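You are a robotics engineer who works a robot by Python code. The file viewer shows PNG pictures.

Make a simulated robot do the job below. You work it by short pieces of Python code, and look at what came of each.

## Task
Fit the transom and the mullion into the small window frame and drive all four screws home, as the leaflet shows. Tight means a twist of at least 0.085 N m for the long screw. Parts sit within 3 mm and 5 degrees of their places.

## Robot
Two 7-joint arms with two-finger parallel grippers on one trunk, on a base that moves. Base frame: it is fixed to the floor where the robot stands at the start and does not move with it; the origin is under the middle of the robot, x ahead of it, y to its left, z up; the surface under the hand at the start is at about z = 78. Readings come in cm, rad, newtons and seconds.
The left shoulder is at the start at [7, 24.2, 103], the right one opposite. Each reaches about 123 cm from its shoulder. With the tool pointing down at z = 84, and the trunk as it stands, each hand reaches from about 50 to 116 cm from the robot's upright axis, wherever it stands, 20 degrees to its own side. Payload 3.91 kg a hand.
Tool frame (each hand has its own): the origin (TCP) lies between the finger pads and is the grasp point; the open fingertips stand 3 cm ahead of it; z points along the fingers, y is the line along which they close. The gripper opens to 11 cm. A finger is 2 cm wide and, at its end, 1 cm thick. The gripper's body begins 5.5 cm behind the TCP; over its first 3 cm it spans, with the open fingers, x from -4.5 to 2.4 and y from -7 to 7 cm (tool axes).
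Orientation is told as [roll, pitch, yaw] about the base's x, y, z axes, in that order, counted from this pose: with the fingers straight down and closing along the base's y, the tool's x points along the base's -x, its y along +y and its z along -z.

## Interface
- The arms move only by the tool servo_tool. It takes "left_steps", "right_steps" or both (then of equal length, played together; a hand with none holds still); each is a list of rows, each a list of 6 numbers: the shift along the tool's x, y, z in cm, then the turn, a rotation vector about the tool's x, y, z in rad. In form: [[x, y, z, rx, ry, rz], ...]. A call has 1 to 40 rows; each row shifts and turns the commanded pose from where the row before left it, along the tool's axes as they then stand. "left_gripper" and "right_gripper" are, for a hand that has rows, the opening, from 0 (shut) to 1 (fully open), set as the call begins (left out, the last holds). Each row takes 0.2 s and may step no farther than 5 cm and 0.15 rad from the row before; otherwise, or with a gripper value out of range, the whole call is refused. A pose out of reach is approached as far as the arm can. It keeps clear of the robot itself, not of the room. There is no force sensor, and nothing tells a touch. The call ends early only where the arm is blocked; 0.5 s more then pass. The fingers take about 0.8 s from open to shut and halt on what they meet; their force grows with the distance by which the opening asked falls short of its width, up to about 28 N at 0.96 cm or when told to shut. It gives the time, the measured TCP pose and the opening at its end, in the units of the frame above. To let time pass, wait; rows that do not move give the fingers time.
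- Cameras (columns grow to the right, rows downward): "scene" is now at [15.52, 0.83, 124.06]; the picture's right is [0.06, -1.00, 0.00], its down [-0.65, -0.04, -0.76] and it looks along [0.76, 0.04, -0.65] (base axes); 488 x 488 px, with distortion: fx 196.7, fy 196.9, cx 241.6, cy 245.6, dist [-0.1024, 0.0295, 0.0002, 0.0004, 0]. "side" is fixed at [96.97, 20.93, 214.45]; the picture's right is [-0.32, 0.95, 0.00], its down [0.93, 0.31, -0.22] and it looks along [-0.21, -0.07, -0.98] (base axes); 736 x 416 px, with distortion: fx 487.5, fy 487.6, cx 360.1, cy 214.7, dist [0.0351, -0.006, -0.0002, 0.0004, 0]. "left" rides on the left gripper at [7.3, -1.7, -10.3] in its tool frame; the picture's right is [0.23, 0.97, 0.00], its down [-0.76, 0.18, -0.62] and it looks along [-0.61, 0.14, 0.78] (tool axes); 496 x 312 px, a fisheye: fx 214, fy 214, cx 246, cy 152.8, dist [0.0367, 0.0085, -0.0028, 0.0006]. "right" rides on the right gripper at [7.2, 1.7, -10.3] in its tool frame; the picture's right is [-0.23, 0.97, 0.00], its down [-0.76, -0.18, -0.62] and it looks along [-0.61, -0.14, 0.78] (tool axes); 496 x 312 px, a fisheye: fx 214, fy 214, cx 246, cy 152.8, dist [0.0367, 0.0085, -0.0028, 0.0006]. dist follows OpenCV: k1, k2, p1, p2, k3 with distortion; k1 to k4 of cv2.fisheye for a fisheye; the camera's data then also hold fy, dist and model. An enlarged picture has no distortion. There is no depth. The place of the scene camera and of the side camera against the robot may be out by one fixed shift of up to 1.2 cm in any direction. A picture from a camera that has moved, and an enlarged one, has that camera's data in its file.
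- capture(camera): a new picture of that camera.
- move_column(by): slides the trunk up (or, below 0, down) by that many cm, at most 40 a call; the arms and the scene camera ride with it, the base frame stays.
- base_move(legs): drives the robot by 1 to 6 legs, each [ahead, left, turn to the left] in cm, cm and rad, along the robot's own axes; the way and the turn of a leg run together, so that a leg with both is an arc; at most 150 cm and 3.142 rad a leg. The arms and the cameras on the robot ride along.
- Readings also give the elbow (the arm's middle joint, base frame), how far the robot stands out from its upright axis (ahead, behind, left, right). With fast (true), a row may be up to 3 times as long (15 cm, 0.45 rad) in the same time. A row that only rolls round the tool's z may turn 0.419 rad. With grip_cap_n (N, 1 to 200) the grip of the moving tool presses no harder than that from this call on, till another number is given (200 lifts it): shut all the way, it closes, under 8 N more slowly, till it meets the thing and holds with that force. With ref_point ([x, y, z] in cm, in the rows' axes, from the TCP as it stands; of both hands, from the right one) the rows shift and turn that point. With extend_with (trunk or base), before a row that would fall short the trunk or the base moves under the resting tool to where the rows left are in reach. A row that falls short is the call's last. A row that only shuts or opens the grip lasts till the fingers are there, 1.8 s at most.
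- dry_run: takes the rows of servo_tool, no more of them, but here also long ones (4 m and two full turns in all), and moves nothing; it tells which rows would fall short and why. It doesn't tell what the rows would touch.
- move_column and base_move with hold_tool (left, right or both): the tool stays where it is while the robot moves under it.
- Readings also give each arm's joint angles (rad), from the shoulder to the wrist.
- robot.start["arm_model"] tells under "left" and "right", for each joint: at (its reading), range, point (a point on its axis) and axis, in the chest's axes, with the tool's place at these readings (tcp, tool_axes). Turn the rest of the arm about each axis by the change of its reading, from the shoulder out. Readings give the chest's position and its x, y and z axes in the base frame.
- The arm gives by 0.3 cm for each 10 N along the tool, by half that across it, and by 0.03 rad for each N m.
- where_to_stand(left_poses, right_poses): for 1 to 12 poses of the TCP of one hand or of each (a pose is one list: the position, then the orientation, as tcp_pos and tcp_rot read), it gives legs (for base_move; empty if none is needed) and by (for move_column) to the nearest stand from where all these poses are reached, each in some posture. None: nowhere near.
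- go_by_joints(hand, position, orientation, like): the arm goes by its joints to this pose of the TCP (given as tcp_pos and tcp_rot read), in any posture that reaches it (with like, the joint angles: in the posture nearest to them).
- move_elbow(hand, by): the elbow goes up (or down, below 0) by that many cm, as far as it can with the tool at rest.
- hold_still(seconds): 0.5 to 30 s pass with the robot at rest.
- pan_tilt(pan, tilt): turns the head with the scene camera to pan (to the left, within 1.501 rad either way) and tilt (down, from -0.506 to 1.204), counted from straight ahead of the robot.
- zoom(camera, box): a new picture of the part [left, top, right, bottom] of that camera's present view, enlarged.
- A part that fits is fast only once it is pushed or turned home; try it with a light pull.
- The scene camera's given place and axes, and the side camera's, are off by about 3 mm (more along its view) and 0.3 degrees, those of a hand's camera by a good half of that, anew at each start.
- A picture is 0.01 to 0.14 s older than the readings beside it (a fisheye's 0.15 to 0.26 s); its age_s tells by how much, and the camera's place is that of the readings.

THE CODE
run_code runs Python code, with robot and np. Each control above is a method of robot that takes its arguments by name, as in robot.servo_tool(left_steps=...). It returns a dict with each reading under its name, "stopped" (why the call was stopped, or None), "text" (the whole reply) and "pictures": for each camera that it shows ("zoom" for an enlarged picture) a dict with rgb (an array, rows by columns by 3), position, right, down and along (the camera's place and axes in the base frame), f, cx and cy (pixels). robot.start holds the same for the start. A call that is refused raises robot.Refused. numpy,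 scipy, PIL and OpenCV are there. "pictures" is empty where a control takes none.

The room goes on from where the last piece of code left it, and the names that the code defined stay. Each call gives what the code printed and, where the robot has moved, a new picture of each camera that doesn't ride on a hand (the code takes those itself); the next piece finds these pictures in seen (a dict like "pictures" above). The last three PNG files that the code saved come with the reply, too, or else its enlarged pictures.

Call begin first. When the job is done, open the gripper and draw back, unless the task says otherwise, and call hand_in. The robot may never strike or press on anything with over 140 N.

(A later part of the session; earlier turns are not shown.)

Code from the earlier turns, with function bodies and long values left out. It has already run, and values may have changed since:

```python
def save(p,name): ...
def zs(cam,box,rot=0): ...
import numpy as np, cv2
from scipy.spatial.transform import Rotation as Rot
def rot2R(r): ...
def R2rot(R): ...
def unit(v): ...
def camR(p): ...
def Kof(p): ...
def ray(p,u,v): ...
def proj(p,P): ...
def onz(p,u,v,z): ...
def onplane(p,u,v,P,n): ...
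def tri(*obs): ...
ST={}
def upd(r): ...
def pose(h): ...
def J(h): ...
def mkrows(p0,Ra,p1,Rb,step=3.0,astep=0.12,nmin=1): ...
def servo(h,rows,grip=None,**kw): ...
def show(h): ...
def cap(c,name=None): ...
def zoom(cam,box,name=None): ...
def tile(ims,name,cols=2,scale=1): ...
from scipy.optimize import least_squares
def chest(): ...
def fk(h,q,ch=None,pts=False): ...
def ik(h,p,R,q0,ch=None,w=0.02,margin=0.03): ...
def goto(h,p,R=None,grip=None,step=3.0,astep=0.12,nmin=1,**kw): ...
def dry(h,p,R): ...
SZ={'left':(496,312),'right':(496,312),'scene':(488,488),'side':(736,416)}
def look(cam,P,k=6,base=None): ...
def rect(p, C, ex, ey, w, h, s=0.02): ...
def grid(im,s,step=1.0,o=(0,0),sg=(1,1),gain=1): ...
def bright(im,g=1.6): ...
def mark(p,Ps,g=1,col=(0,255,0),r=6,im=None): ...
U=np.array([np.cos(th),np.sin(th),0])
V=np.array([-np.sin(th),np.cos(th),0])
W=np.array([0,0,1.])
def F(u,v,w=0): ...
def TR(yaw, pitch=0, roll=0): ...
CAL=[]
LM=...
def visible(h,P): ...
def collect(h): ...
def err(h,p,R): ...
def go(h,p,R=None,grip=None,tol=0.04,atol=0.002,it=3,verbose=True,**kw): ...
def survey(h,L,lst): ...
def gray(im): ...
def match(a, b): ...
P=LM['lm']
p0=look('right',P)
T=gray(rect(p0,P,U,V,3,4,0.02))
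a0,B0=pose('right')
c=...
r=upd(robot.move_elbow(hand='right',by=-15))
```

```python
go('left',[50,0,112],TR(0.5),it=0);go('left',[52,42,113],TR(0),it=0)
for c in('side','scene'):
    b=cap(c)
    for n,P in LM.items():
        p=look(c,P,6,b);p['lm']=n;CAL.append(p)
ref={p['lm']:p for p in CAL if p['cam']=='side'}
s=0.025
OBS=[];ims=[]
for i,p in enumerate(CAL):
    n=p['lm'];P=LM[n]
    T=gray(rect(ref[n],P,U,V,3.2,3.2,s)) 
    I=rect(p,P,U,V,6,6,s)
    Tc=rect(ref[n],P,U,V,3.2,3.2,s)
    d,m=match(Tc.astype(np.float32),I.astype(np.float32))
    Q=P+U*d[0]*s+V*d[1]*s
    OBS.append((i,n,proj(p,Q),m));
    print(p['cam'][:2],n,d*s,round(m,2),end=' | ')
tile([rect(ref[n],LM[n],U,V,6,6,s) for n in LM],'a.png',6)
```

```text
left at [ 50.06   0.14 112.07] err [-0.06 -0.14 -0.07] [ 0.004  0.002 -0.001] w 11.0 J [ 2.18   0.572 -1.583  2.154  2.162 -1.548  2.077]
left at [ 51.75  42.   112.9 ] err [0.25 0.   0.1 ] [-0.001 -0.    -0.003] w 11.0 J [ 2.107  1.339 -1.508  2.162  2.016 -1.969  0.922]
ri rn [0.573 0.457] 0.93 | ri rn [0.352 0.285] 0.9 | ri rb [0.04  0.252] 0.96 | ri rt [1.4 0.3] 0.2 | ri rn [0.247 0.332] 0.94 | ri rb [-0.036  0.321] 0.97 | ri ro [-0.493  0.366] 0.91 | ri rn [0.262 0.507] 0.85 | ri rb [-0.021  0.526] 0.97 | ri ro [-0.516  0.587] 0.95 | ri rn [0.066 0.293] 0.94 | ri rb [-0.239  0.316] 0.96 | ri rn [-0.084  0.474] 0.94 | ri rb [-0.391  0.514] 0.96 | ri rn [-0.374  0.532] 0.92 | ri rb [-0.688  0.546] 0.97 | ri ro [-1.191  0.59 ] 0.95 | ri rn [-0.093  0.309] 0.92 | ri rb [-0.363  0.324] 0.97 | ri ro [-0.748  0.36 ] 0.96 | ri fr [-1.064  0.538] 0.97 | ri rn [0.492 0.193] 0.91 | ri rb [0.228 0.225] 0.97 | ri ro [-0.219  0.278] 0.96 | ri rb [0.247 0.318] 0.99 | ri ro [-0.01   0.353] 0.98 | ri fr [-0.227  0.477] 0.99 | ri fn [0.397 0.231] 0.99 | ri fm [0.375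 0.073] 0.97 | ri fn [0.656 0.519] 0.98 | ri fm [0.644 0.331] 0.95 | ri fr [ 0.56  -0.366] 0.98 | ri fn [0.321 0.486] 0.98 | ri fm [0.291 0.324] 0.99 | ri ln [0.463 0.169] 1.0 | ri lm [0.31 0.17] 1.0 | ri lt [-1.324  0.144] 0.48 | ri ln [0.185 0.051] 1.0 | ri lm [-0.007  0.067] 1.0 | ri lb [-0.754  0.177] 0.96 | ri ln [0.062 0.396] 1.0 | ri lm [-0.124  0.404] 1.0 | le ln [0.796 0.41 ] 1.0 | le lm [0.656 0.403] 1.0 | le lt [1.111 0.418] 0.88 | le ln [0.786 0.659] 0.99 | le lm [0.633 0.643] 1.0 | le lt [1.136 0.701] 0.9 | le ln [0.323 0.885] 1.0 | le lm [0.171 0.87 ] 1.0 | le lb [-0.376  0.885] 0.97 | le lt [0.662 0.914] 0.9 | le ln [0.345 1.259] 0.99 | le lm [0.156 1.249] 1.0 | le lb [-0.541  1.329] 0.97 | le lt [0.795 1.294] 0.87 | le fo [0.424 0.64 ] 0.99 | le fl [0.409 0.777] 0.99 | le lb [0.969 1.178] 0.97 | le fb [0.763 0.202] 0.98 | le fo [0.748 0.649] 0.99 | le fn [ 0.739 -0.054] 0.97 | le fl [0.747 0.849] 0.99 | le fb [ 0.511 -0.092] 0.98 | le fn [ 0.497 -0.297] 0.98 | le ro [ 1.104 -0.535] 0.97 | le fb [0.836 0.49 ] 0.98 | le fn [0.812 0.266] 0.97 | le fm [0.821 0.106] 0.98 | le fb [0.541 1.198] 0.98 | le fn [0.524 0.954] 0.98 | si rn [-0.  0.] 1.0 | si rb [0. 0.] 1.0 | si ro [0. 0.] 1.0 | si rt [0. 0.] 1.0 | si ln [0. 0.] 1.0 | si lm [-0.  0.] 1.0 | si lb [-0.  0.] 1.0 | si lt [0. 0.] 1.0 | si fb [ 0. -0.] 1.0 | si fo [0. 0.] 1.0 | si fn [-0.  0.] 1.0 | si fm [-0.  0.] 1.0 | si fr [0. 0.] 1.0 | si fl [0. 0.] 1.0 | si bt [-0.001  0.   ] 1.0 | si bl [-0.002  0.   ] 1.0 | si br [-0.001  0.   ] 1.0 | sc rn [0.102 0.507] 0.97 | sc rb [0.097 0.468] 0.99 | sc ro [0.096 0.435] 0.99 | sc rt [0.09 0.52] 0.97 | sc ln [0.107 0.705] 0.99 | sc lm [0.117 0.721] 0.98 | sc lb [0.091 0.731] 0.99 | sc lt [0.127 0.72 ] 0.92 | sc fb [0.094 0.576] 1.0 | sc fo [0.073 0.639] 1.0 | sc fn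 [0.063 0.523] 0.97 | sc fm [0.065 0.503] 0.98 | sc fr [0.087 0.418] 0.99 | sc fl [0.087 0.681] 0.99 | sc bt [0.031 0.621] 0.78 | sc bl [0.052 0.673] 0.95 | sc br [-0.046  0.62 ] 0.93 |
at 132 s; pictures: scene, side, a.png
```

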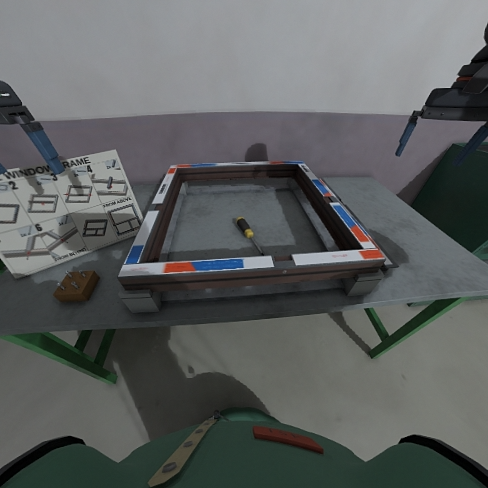

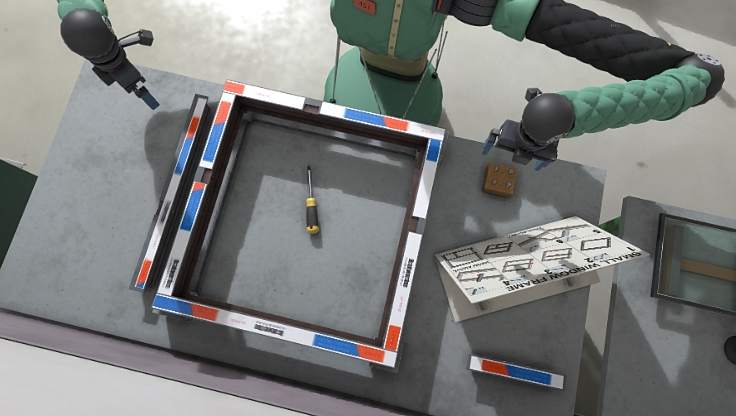

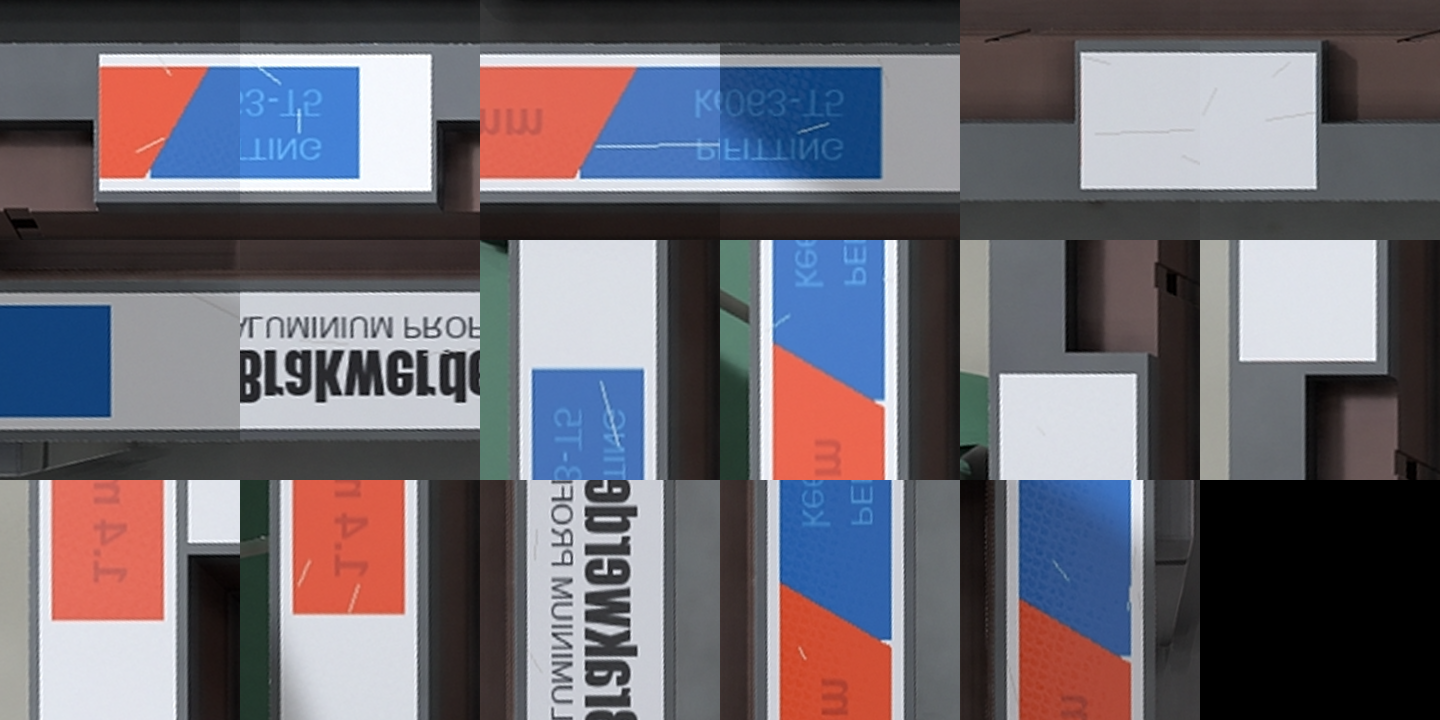

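```python
def corr(p,c):
    q=dict(p);R=camR(p);q['position']=np.array(p['position'])+R@c[:3];R2=R@Rot.from_rotvec(c[3:]).as_matrix()
    q['right'],q['down'],q['along']=R2.T;return q
cams=['left','right','scene','side'];names=list(LM)
keys={}
for p in CAL:
    k=(p['cam'],)+tuple(p['position']);p['key']=keys.setdefault(k,len(keys))
good=[o for o in OBS if o[3]>0.84]
nk=len(keys);kc={v:k[0] for k,v in keys.items()}
def unpack(x): return x[0],x[1:25].reshape(4,6),x[25:25+2*len(names)].reshape(-1,2),x[25+2*len(names):].reshape(-1,6)
def res(x):
    z,C,L,N=unpack(x);r=[]
    for i,n,uv,m in good:
        p=CAL[i];q=corr(p,C[cams.index(p['cam'])]+N[p['key']]);Pp=LM[n]+np.r_[L[names.index(n)],z]
        r+=list((proj(q,Pp)-uv)/(1.2 if p['cam'] in('left','right') else 0.5))
    r+=list((C[:2]/([.2]*3+[.004]*3)).ravel())+list((C[2:]/([.8]*3+[.006]*3)).ravel())
    for k in range(nk): r+=list(N[k]/(([.07]*3+[.0015]*3) if kc[k] in('left','right') else [.001]*3+[1e-5]*3))
    return np.array(r)
x0=np.zeros(25+2*len(names)+6*nk)
sol=least_squares(res,x0,x_scale='jac',max_nfev=15)
z,C,L,N=unpack(sol.x);print(z,C,L,sep='\n');print(np.sqrt(np.mean(sol.fun[:2*len(good)]**2)),N.std(0)*[1,1,1,1000,1000,1000])
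cov=np.linalg.inv(sol.jac.T@sol.jac);print(np.sqrt(np.diag(cov))[:25])
for k in range(nk): print(kc[k],N[k]*[1,1,1,1000,1000,1000])
```

```text
0.8249352368219803
[[ 0.104 -0.163 -0.199 -0.001 -0.001  0.001]
 [-0.03  -0.088  0.045  0.     0.001 -0.003]
 [ 0.008 -0.64   0.014  0.002  0.002  0.001]
 [ 0.419 -0.03  -0.479 -0.001 -0.001  0.001]]
[[0.131 0.531]
 [0.155 0.528]
 [0.195 0.552]
 [0.107 0.498]
 [0.229 0.357]
 [0.24  0.356]
 [0.288 0.398]
 [0.199 0.357]
 [0.303 0.485]
 [0.313 0.461]
 [0.276 0.495]
 [0.269 0.517]
 [0.243 0.569]
 [0.325 0.425]
 [0.092 0.396]
 [0.12  0.339]
 [0.063 0.446]]
0.29227618120571636 [0.054 0.038 0.024 0.384 0.582 0.392]
[0.077 0.047 0.075 0.067 0.002 0.002 0.001 0.047 0.072 0.071 0.002 0.002 0.001 0.049 0.067 0.065 0.001 0.001 0.001 0.222 0.21  0.127 0.002 0.002
 0.001]
right [-0.008  0.038  0.01  -0.37  -0.073 -0.012]
right [ 0.084  0.041  0.028 -0.515  0.362  0.984]
right [ 0.016  0.09   0.002 -0.756 -0.363  0.566]
right [-0.012 -0.07   0.062  0.533  0.534 -0.057]
right [-0.042  0.001 -0.005 -0.017 -0.263 -0.273]
right [-0.074 -0.036 -0.031  0.411 -0.349 -0.559]
right [-0.016 -0.005 -0.029 -0.161 -0.023 -0.088]
right [ 0.024  0.037 -0.013 -0.34  -0.318 -0.082]
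right [ 0.031 -0.033  0.006  0.402  0.491 -0.082]
right [-0.107  0.011 -0.027  0.04  -1.63  -0.632]
right [-0.105 -0.008 -0.026  0.157 -0.931 -0.473]
right [-0.014 -0.054 -0.013  0.568 -0.007 -0.107]
right [ 0.021 -0.022 -0.017  0.277  0.241 -0.015]
right [ 0.008  0.037  0.016 -0.449  0.046  0.094]
right [ 0.081 -0.033  0.03   0.25   1.365 -0.12 ]
right [ 0.109 -0.006  0.013  0.027  0.997  0.483]
left [-0.004 -0.018 -0.009  0.176  0.071 -0.171]
left [ 0.111 -0.005  0.     0.194  0.887  0.877]
left [-0.027  0.005 -0.019  0.009 -0.505  0.149]
left [-0.029 -0.059  0.031  0.527 -0.051 -0.714]
left [ 0.033  0.068 -0.004 -0.761  0.269  0.188]
left [-0.063 -0.002  0.039 -0.282 -0.511  0.267]
left [-0.033  0.051  0.001 -0.602 -0.411 -0.109]
left [ 0.005 -0.038 -0.047  0.383 -0.114 -0.342]
left [ 0.02  -0.022 -0.015  0.208  0.228  0.019]
side [ 0. -0. -0. -0. -0.  0.]
scene [ 0. -0.  0.  0.  0.  0.]
at 132 s; pictures: none, as the robot has not moved
```

```python
CC={c:C[i].copy() for i,c in enumerate(cams)}
LMW={n:LM[n]+np.r_[L[i],z] for i,n in enumerate(names)}
CALC=[corr(p,CC[p['cam']]+N[p['key']]) for p in CAL]
_cap0=cap
def cap(c,name=None):
    p=_cap0(c,name);q=corr(p,CC[c]);q['cam']=c;return q
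def zoomc(cam,box):
    p=corr(zoom(cam,box),CC[cam]);p['cam']=cam
    if cam in('left','right'): p['tcp']=pose(cam)
    return p
def look(cam,P,k=6,base=None):
    b=base if base is not None else cap(cam)
    u,v=proj(b,P);W_,H=SZ[cam]
    w=W_/k;h=(H/k if cam=='side' else w)
    u=np.clip(u,w/2,W_-w/2);v=np.clip(v,h/2,H-h/2)
    return zoomc(cam,[u-w/2,v-h/2,u+w/2,v+h/2])
O=np.array([40.6,27.0,91.02])
def top(p,u,v,w=0,su=8,sv=8,s=0.02,g=1.3,step=1):
    return grid(rect(p,F(u,v,w),-V,-U,sv,su,s),s,step,(v,u),(-1,-1),g)
b=cap('side');ims=[]
for u,v in[(1,-1),(1,-61),(62,-1),(62,-61),(28,-2),(28,-60),(2,-37)]:
    ims.append(top(look('side',F(u,v),6,b),u,v,0,7,7,0.02))
tile(ims,'a.png',4)
```

```text
at 132 s; pictures: a.png
```

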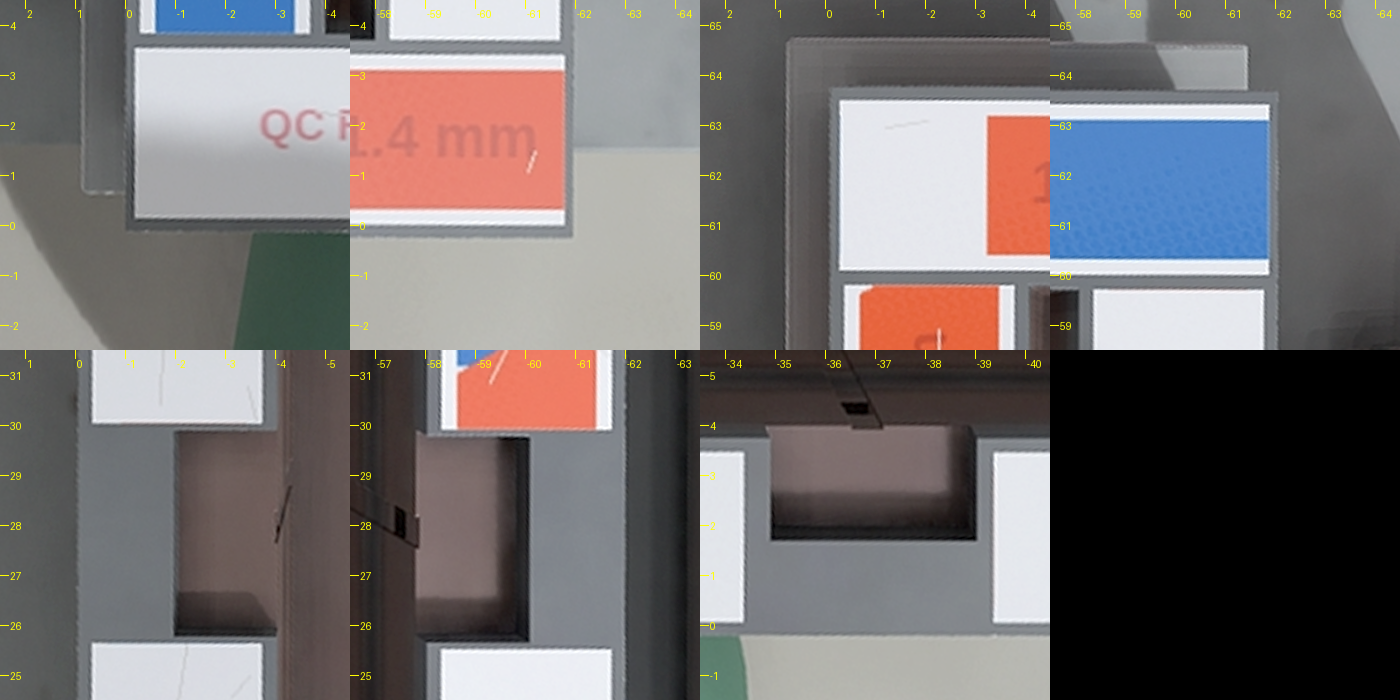

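```python
O=F(-0.11,0.01);th=0.0843
U=np.array([np.cos(th),np.sin(th),0]);V=np.array([-np.sin(th),np.cos(th),0])
def toF(P): return np.array([U,V,W])@(np.array(P)-O)
b=cap('side');TS=[look('side',F(u,-70,-7),6,b) for u in(4,37,60)]
go('right',F(33,-71,8),TR(th),it=0);upd(robot.hold_still(seconds=0.5))
b=cap('right');TRr=look('right',F(37,-70,-7),6,b)
ims=[]
for w in(-6.5,-7.5,-8.5):
    ims+= [top(TS[1],37,-70,w,9,7),top(TRr,37,-70,w,9,7)]
tile(ims,'a.png',6)
tile([b],'b.png',1,2)
```

```text
right at [ 79.41 -40.84  99.39] err [-0.059 -0.129 -0.37 ] [ 0.002 -0.002 -0.006] w 10.99 J [ 1.627  1.012 -1.36   1.679 -1.515  1.819 -2.555]
at 134 s; pictures: scene, side, b.png
```

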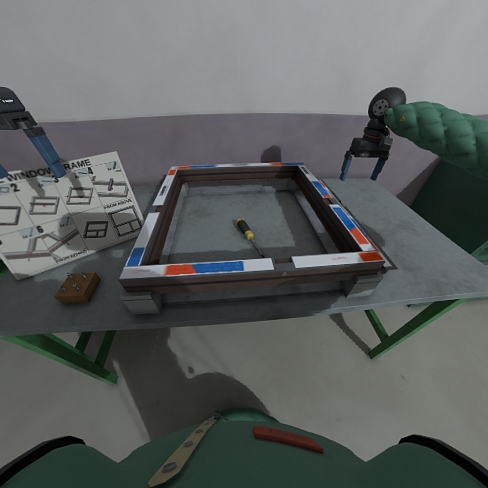

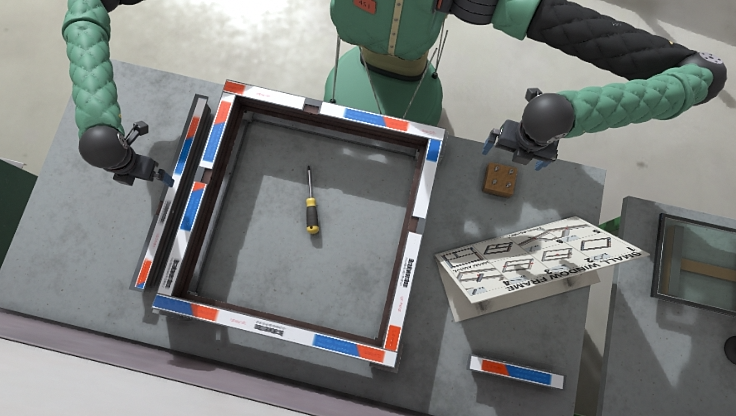

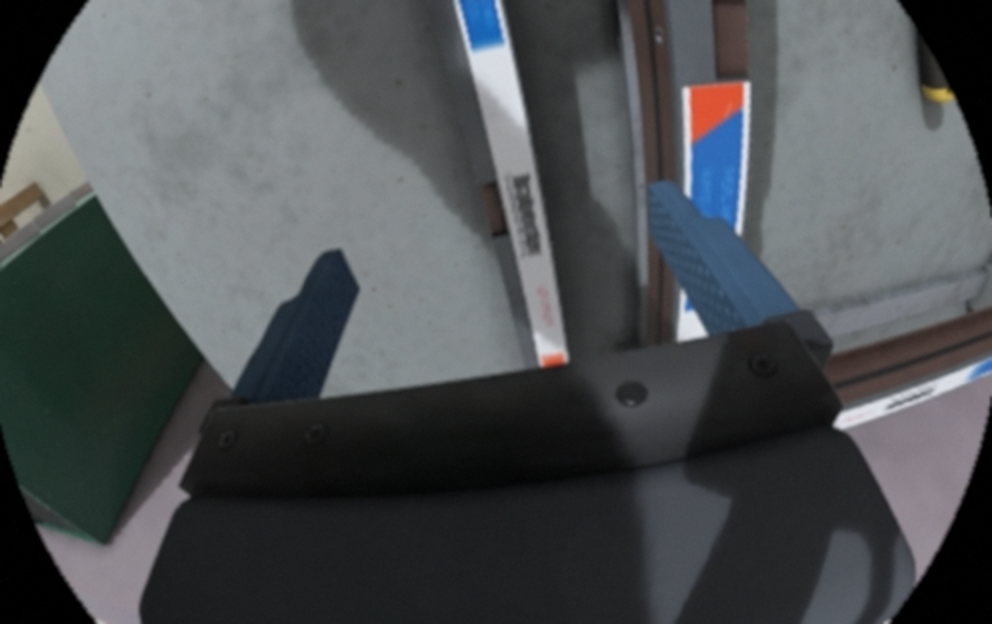

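View /workdir/runs/start0/a.png

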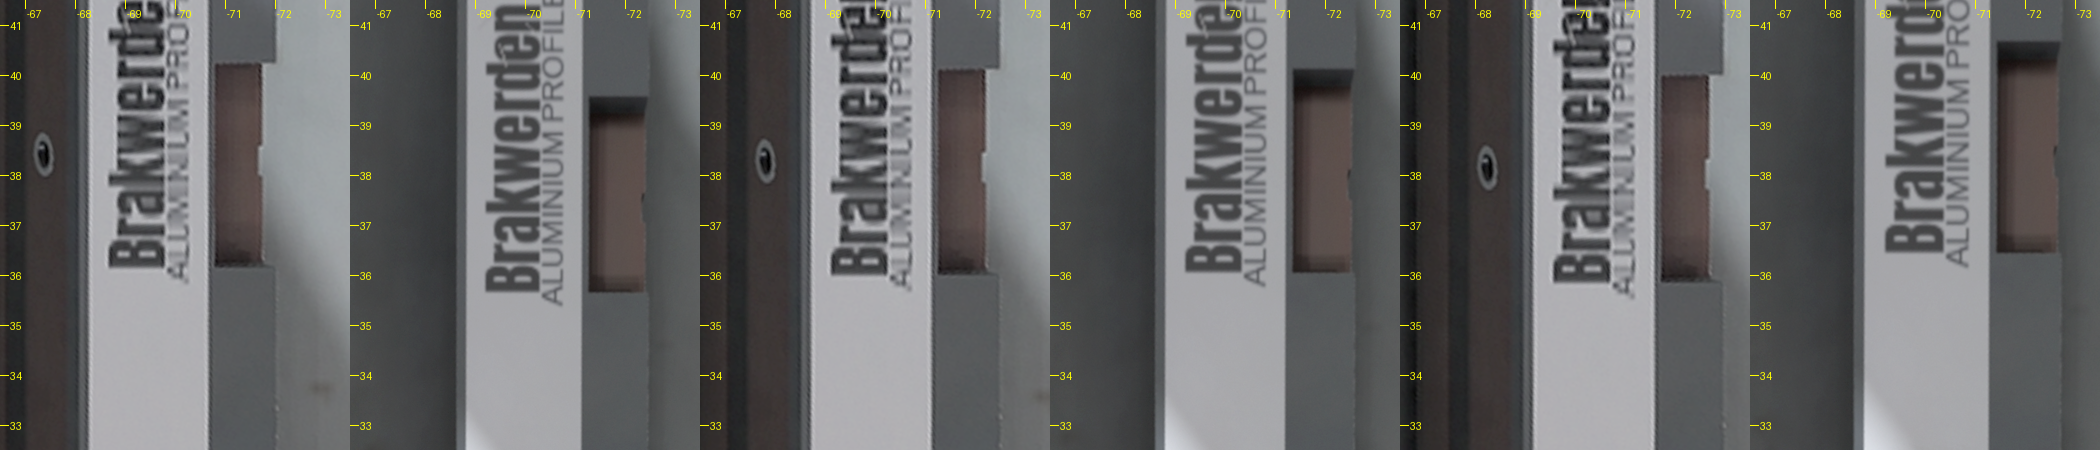

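```python
tile([top(TS[0],5,-70,-7.55,9,9),top(TS[2],60,-70,-7.55,9,9),top(TS[1],37,-70,-7.55,9,9)],'a.png',3)
R=TR(-np.pi/2-1.2,0.0)
# camera on the outer side, looking at the frame's right face and the transom's near end
R=TR(np.pi/2*0+th-2*np.pi+np.pi/2+0.0)
print(dry('right',F(8,-80,2),TR(0.5)))
go('right',F(-4,-78,4),TR(0.5),it=0);upd(robot.hold_still(seconds=0.5))
b=cap('right');ims=[bright(look('right',F(4,-70,-10),4,b),1.8),bright(look('right',F(2,-61,-7),2.5,b),1.8),bright(look('right',F(28,-62,-2),6,b),1.8)]
tile(ims,'b.png',3)
```

```text
every row is in reach
right at [ 43.08 -50.96  94.87] err [-0.009 -0.099  0.15 ] [-0.001  0.002  0.007] w 10.99 J [ 1.562  1.731 -1.281  2.375 -1.365  1.758 -2.969]
at 138 s; pictures: scene, side, a.png, b.png
```

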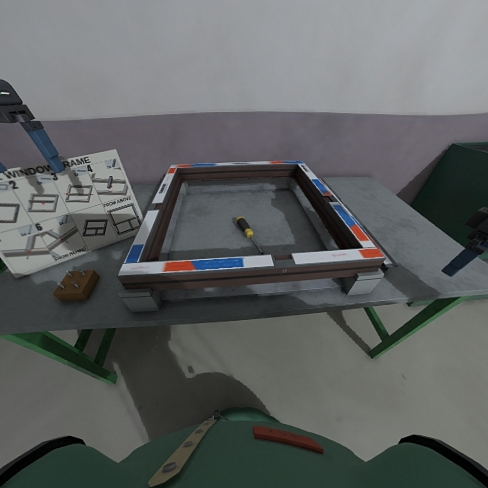

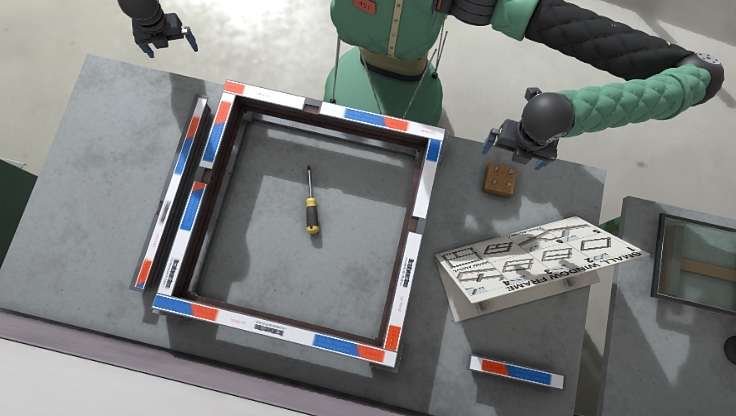

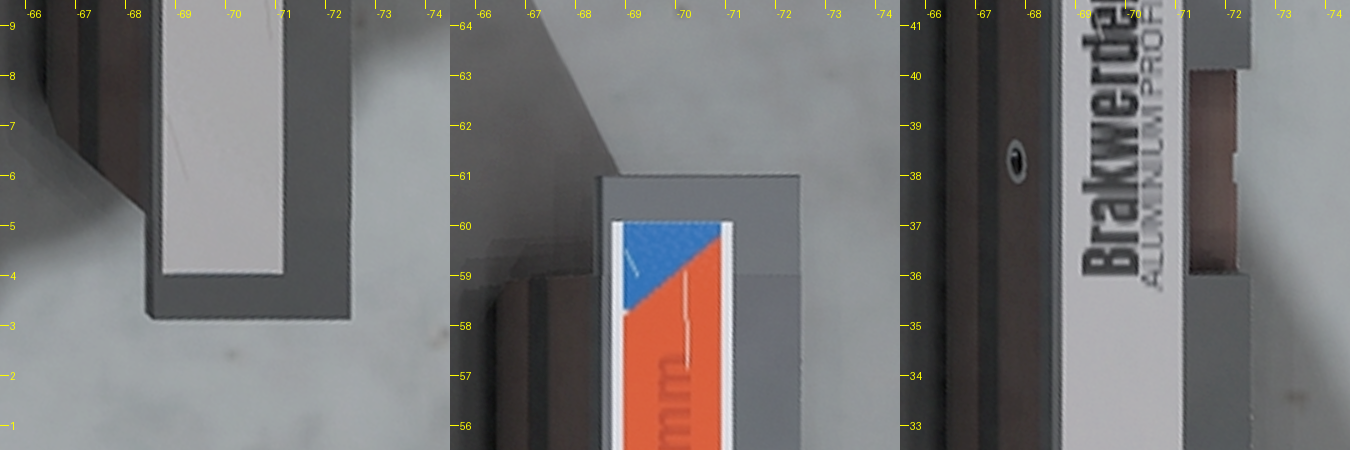

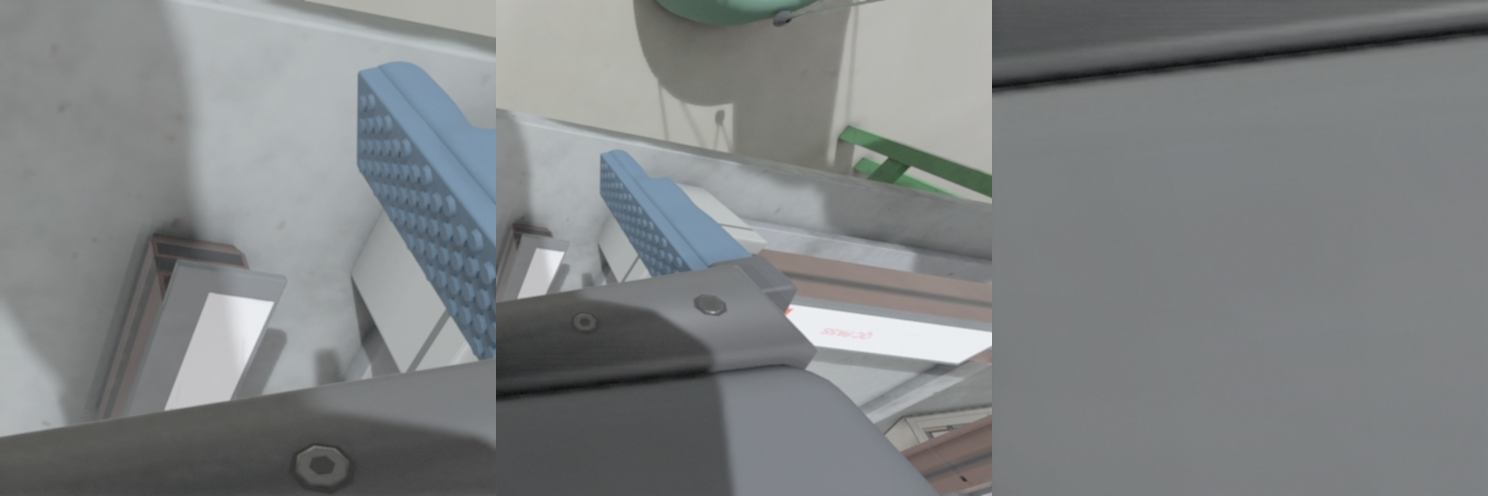

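```python
src5='''
CMD={h:pose(h) for h in('left','right')}
def sync(h,k=1.0):
    p,R=CMD[h];a,B=pose(h)
    CMD[h]=(p+k*(a-p),Rot.from_rotvec(k*Rot.from_matrix(B@R.T).as_rotvec()).as_matrix()@R)
def play(h,rows,grip=None,k=0.0,**kw):
    r=servo(h,rows,grip,**kw)
    p,R=CMD[h]
    for w in rows:
        p=p+R@np.array(w[:3]);R=R@Rot.from_rotvec(w[3:]).as_matrix()
    CMD[h]=(p,R)
    if r['stopped']: sync(h,1)
    elif k: sync(h,k)
    return r
def rep(h):
    p,R=CMD[h];e,a=err(h,p,R)
    print(h,'F',toF(pose(h)[0]),'meas-cmd(F)',-np.array([U,V,W])@e,-np.array([U,V,W])@a*1000,'w',ST[h+'_grip_width'],'J',J(h),'t',ST['clock'])
def mv(h,p=None,R=None,grip=None,k=0.35,step=3.0,astep=0.12,nmin=1,pad=0,v=True,**kw):
    p0,Ra=CMD[h]
    if p is None:p=p0
    if R is None:R=Ra
    r=play(h,mkrows(p0,Ra,p,R,step,astep,nmin)+[[0.]*6]*pad,grip,0,**kw)
    if v: rep(h)
    if k: sync(h,k)
    return r
def dmv(h,d,**kw):
    kw.setdefault('k',0)
    return mv(h,CMD[h][0]+d[0]*U+d[1]*V+d[2]*W,**kw)
def grip(h,g,n=5,**kw):
    r=play(h,[[0.]*6]*n,g,**kw);print(h,'width',ST[h+'_grip_width']);return r
def wait(t=0.5): upd(robot.hold_still(seconds=t))
'''
open('cmd.py','w').write(src5); exec(src5)
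mv('right',F(20,-72,8),TR(th),grip=0.62)
mv('right',F(32.05,-70.53,2),TR(th))
mv('right',F(32.05,-70.53,-3),TR(th))
wait();b=cap('right');tile([b],'a.png',1,2)
```

```text
right F [ 19.804 -71.813   7.83 ] meas-cmd(F) [-0.196  0.187 -0.17 ] [1.988 5.005 4.695] w 6.85 J [ 1.574  1.225 -1.281  1.983 -1.45   1.836 -2.457] t 139.9
right F [ 32.087 -70.513   2.16 ] meas-cmd(F) [0.037 0.017 0.16 ] [1.988 5.005 4.695] w 6.85 J [ 1.536  1.038 -1.34   1.735 -1.555  1.768 -2.536] t 141.3
right F [ 31.86  -70.353  -3.16 ] meas-cmd(F) [-0.19   0.177 -0.16 ] [-1.    -0.004  7.7  ] w 6.85 J [ 1.473  1.049 -1.356  1.752 -1.6    1.702 -2.536] t 142.2
at 143 s; pictures: scene, side, a.png
```

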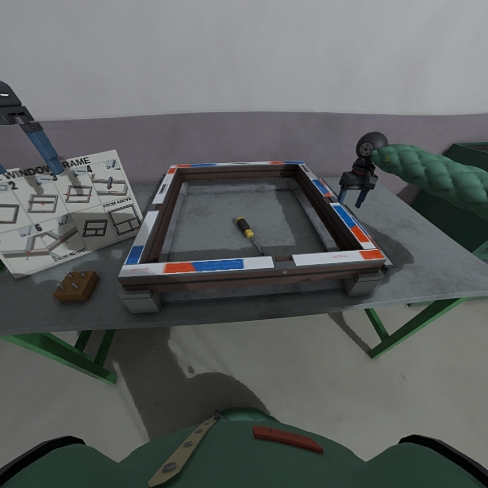

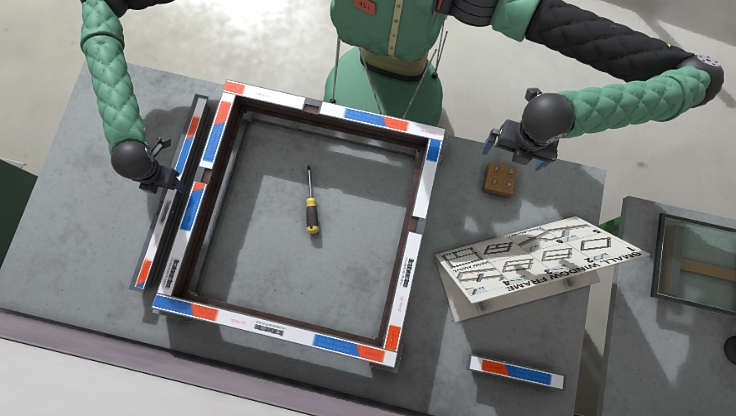

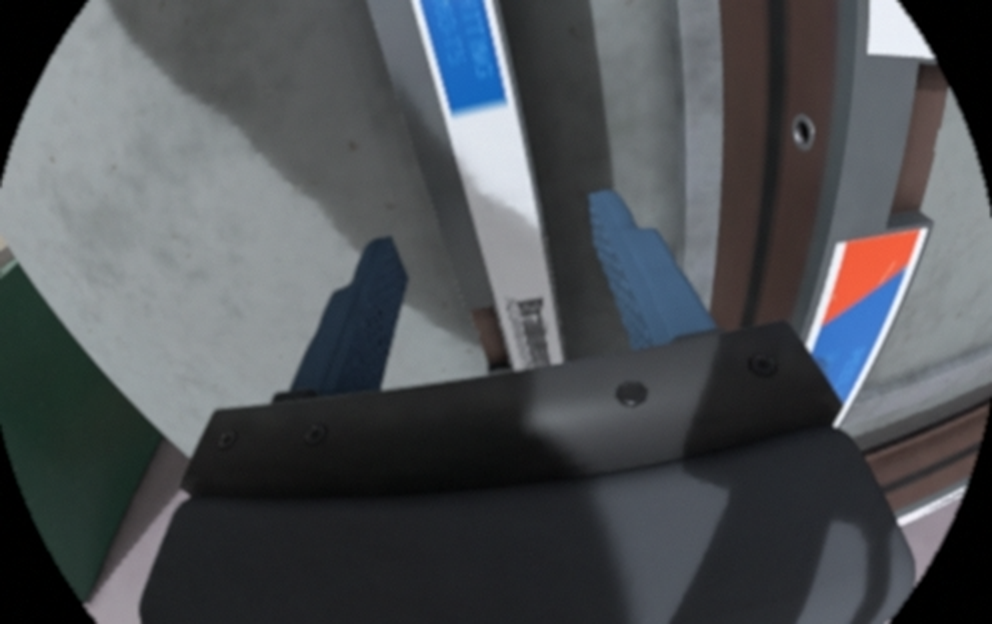

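```python
HR=look('right',F(27.94,-62,-1.8),6,b)
def face(p,C,ex,s=0.01,w=4,h=4,g=1.5,o=(0,0),sg=1,step=0.5):
    return grid(rect(p,C,ex,-W,w,h,s),s,step,o,(sg,-1),g)
a=face(HR,F(27.94,-62,-1.8),U,o=(27.94,-1.8))
mv('right',F(32.05,-70.6,-8.7),TR(th),k=0,step=1.5)
grip('right',0,8)
rep('right')
wait();G0=pose('right');b=cap('right');g0=look('right',F(29,-70,-7.55),4,b)
dmv('right',(0,0,2),step=0.5);wait()
b=cap('right');g1=look('right',F(29,-70,-5.55),4,b)
b=cap('side');e=[top(look('side',F(u,-70,-5.55),6,b),u,-70,-5.55,8,8) for u in(5,60)]
tile([a,g0,g1]+e,'a.png',3)
```

```text
right F [ 31.984 -70.434  -8.7  ] meas-cmd(F) [-0.066  0.166  0.   ] [ 1.001  1.999 -1.301] w 6.85 J [ 1.408  1.051 -1.375  1.749 -1.644  1.634 -2.534] t 143.9
right width 4.02
right F [ 31.971 -70.463  -8.7  ] meas-cmd(F) [-0.079  0.137  0.   ] [-0.005 -4.    -2.3  ] w 4.02 J [ 1.407  1.052 -1.374  1.752 -1.648  1.63  -2.536] t 146.0
right F [ 31.974 -70.423  -6.71 ] meas-cmd(F) [-0.076  0.177 -0.01 ] [-0.007 -4.    -3.3  ] w 4.02 J [ 1.426  1.051 -1.361  1.754 -1.634  1.656 -2.532] t 147.7
at 148 s; pictures: scene, side, a.png
```

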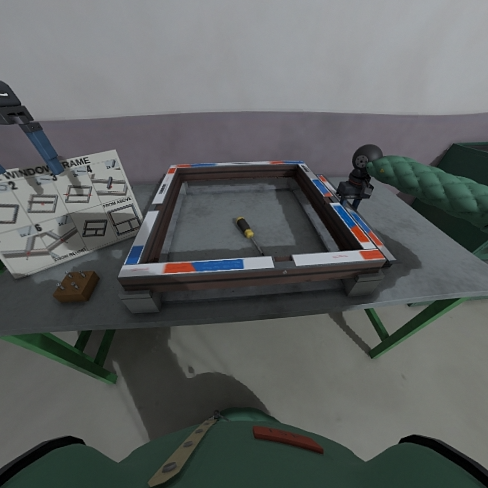

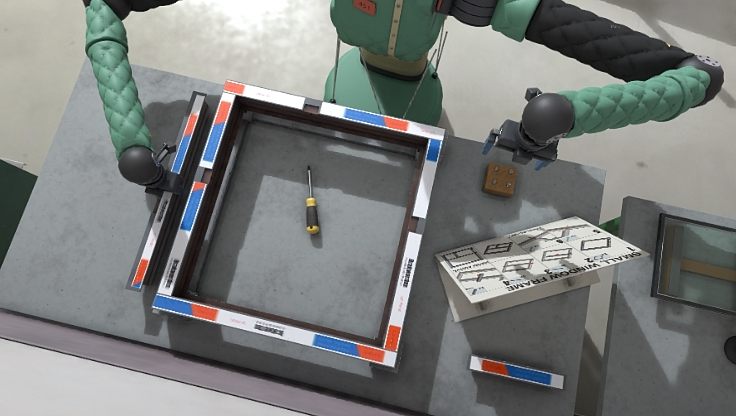

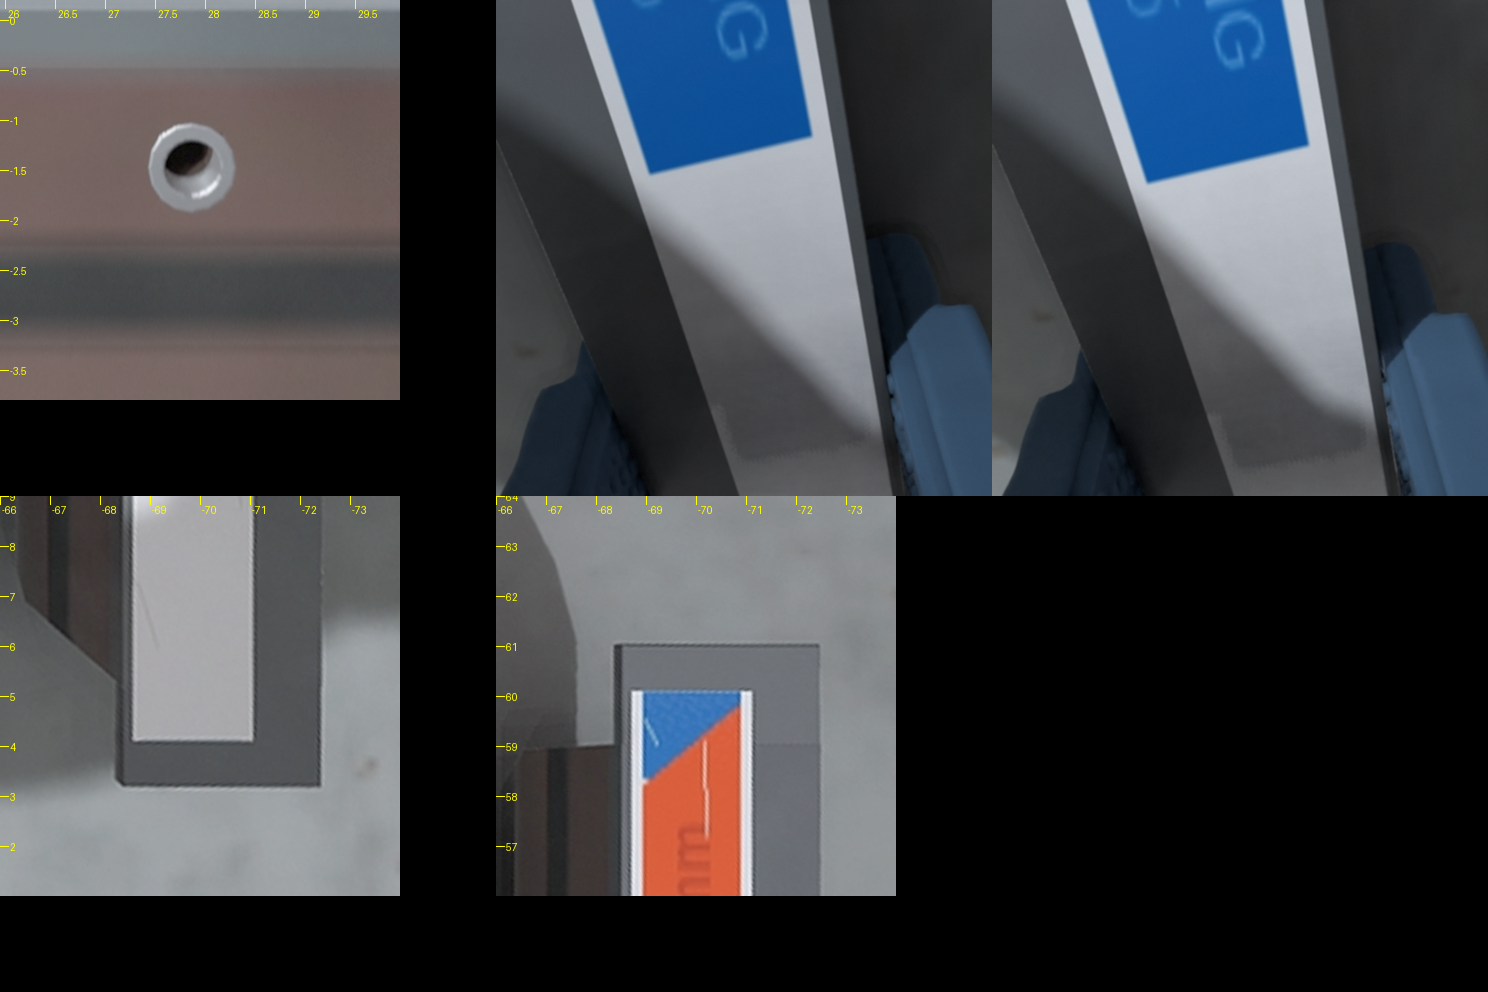

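```python
dmv('right',(0,0,16),step=2,k=0.3)
mv('right',F(30,-40,9.5),TR(th-0.7),step=2,astep=0.06)
mv('right',F(27.94,-31.0,8.5),TR(th-np.pi/2),step=2,astep=0.06)
mv('right',F(27.94,-31.0,5.2),TR(th-np.pi/2),step=1)
wait()
def ends(w):
    bs=cap('side');bc=cap('scene');o=[];ims=[]
    for v in(-3,-59):
        for c,b in(('side',bs),('scene',bc)):
            p=look(c,F(28,v,w),6,b);o.append(p);ims.append(top(p,28,v,w,7,7))
    return o,ims
o,ims=ends(6.35);tile(ims,'a.png',4)
```

```text
right F [ 31.882 -70.445   9.26 ] meas-cmd(F) [-0.168  0.155 -0.04 ] [-2.007 -3.997 -3.304] w 4.02 J [ 1.611  1.018 -1.3    1.705 -1.515  1.861 -2.527] t 150.3
right F [ 30.003 -39.838   9.59 ] meas-cmd(F) [0.003 0.162 0.09 ] [-2.177  0.512 10.699] w 4.02 J [ 1.691  0.658 -1.398  1.833 -1.419  1.778 -1.34 ] t 154.0
right F [ 27.93  -30.872   8.39 ] meas-cmd(F) [-0.01   0.128 -0.11 ] [ 2.002 -0.997  3.495] w 4.02 J [ 1.716  0.538 -1.443  1.848 -1.403  1.724 -0.326] t 158.1
right F [ 27.934 -30.822   5.17 ] meas-cmd(F) [-0.006  0.178 -0.03 ] [-1.004 -0.996 -7.503] w 4.02 J [ 1.682  0.543 -1.47   1.866 -1.44   1.691 -0.314] t 159.4
at 160 s; pictures: scene, side, a.png
```

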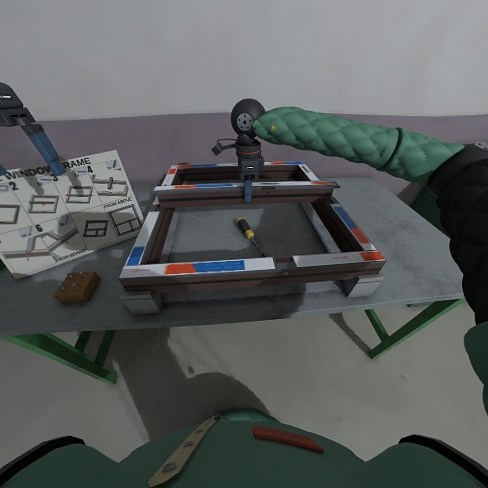

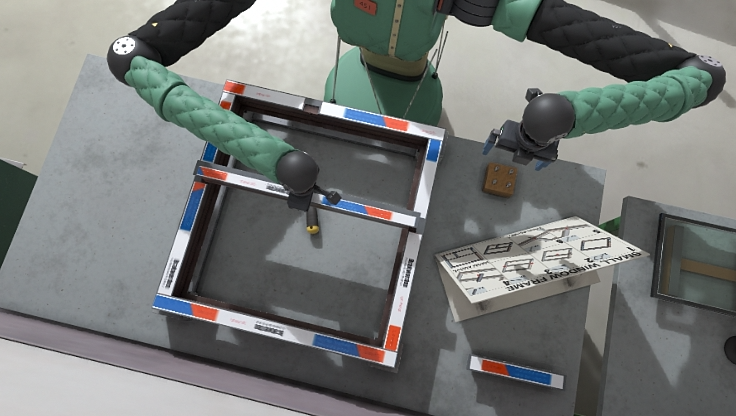

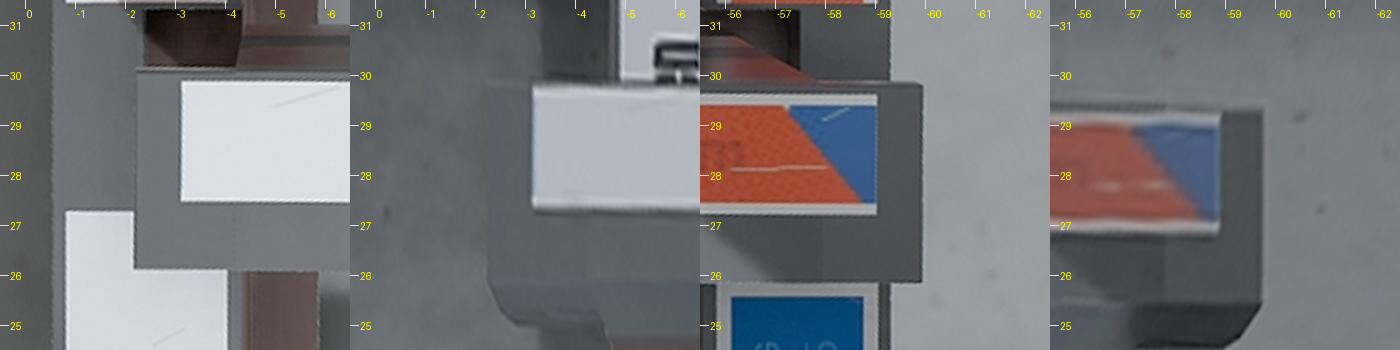

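```python
dmv('right',(0,0,5),step=2,k=0.3)
mv('right',F(32,-72,11),TR(th-0.2),step=2.5,astep=0.07)
b=cap('side');DS=look('side',F(25,-32,-11.5),3.5,b)
mv('left',F(25,-10,14),TR(0.3),grip=0.55)
mv('left',F(28,-31,2),TR(0.44))
wait();b=cap('left');DL=look('left',F(26,-32,-11.5),2.0,b)
tile([top(DS,25,-32,-11.6,24,14,0.03),top(DL,25,-32,-11.6,24,14,0.03)],'a.png',2)
```

```text
right F [ 28.021 -30.99   10.05 ] meas-cmd(F) [ 0.083 -0.052 -0.139] [-0.652 -0.648 -2.877] w 4.02 J [ 1.73   0.536 -1.431  1.84  -1.386  1.742 -0.319] t 160.9
right F [ 32.044 -72.215  11.2  ] meas-cmd(F) [ 0.044 -0.215  0.2  ] [ 0.557 -7.259 -3.293] w 4.02 J [ 1.677  1.033 -1.363  1.681 -1.491  1.85  -2.36 ] t 165.6
left F [25.14  -9.973 14.04 ] meas-cmd(F) [0.14  0.027 0.04 ] [ 0.977  0.214 -1.   ] w 6.02 J [ 1.936  0.867 -1.585  2.007  1.89  -1.705  1.461] t 168.1
left F [ 28.038 -31.021   1.96 ] meas-cmd(F) [ 0.038 -0.021 -0.04 ] [-0.834 -3.508 -2.003] w 6.02 J [ 1.813  0.49  -1.679  1.85   1.766 -1.515  1.782] t 170.5
at 171 s; pictures: scene, side, a.png
```

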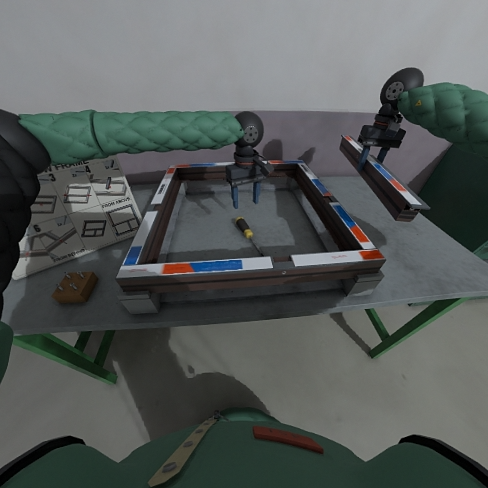

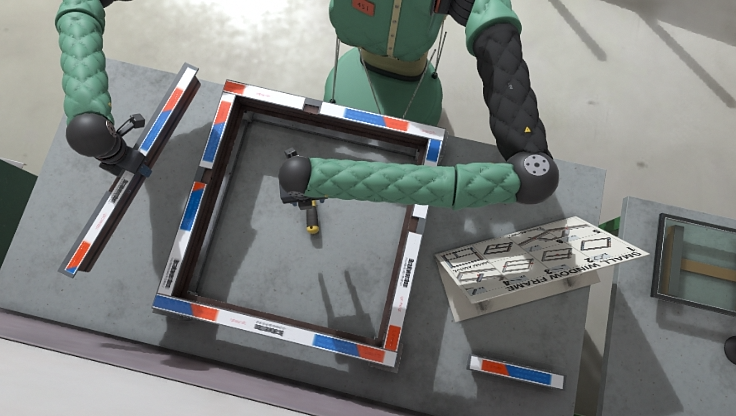

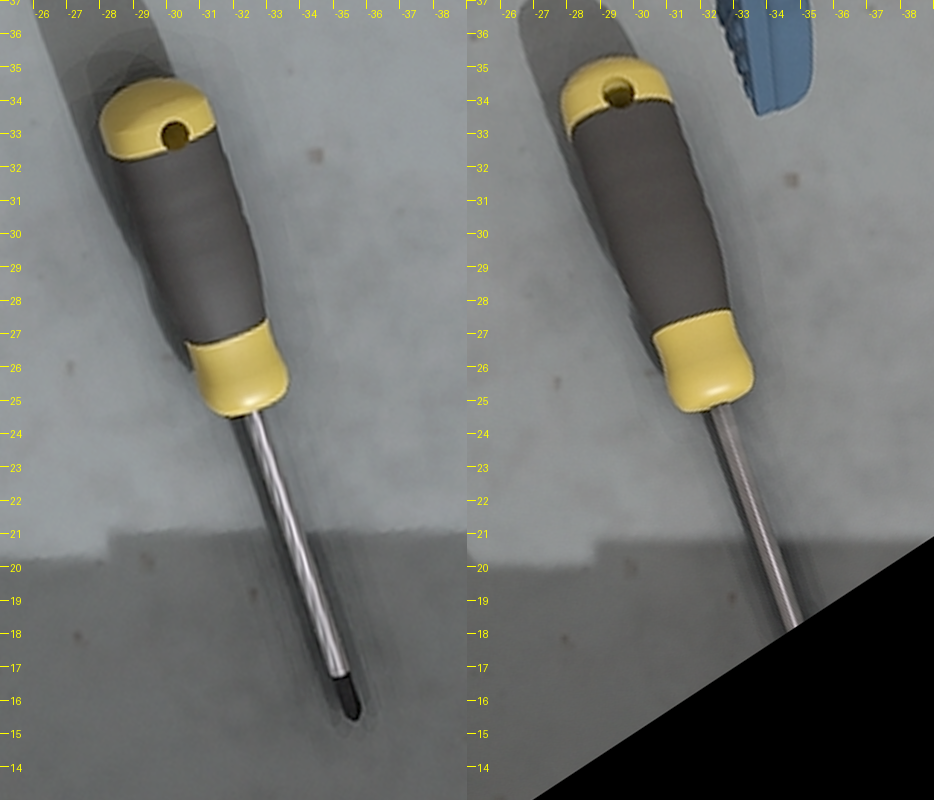

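```python
DRV0=dict(tip=F(15.4,-35.65,-11.3),butt=F(34.7,-29.35,-11.1),yaw=0.40)
mv('left',F(30.0,-30.9,-4),TR(0.40))
mv('left',F(30.0,-30.9,-9.3),k=0,step=1.5)
grip('left',0,8)
dmv('left',(0,0,6),step=1.5);wait()
b=cap('left');a=look('left',F(28,-31.5,-5),2,b)
tile([b,a],'a.png');print(ST['left_elbow'])
```

```text
left F [ 29.917 -30.99   -4.01 ] meas-cmd(F) [-0.083 -0.09  -0.01 ] [ 1.922  3.782 -1.004] w 6.02 J [ 1.754  0.482 -1.721  1.819  1.705 -1.466  1.717] t 172.2
left F [ 29.975 -31.025  -9.3  ] meas-cmd(F) [-0.025 -0.125 -0.   ] [ 1.249  2.458 -0.653] w 6.02 J [ 1.7    0.478 -1.758  1.819  1.644 -1.417  1.724] t 173.4
left width 3.26
left F [ 30.029 -30.969  -3.38 ] meas-cmd(F) [ 0.029 -0.069 -0.08 ] [6.001 4.011 0.337] w 3.26 J [ 1.754  0.482 -1.714  1.815  1.709 -1.478  1.716] t 176.7
[55.97, 46.09, 111.86]
at 177 s; pictures: scene, side, a.png
```

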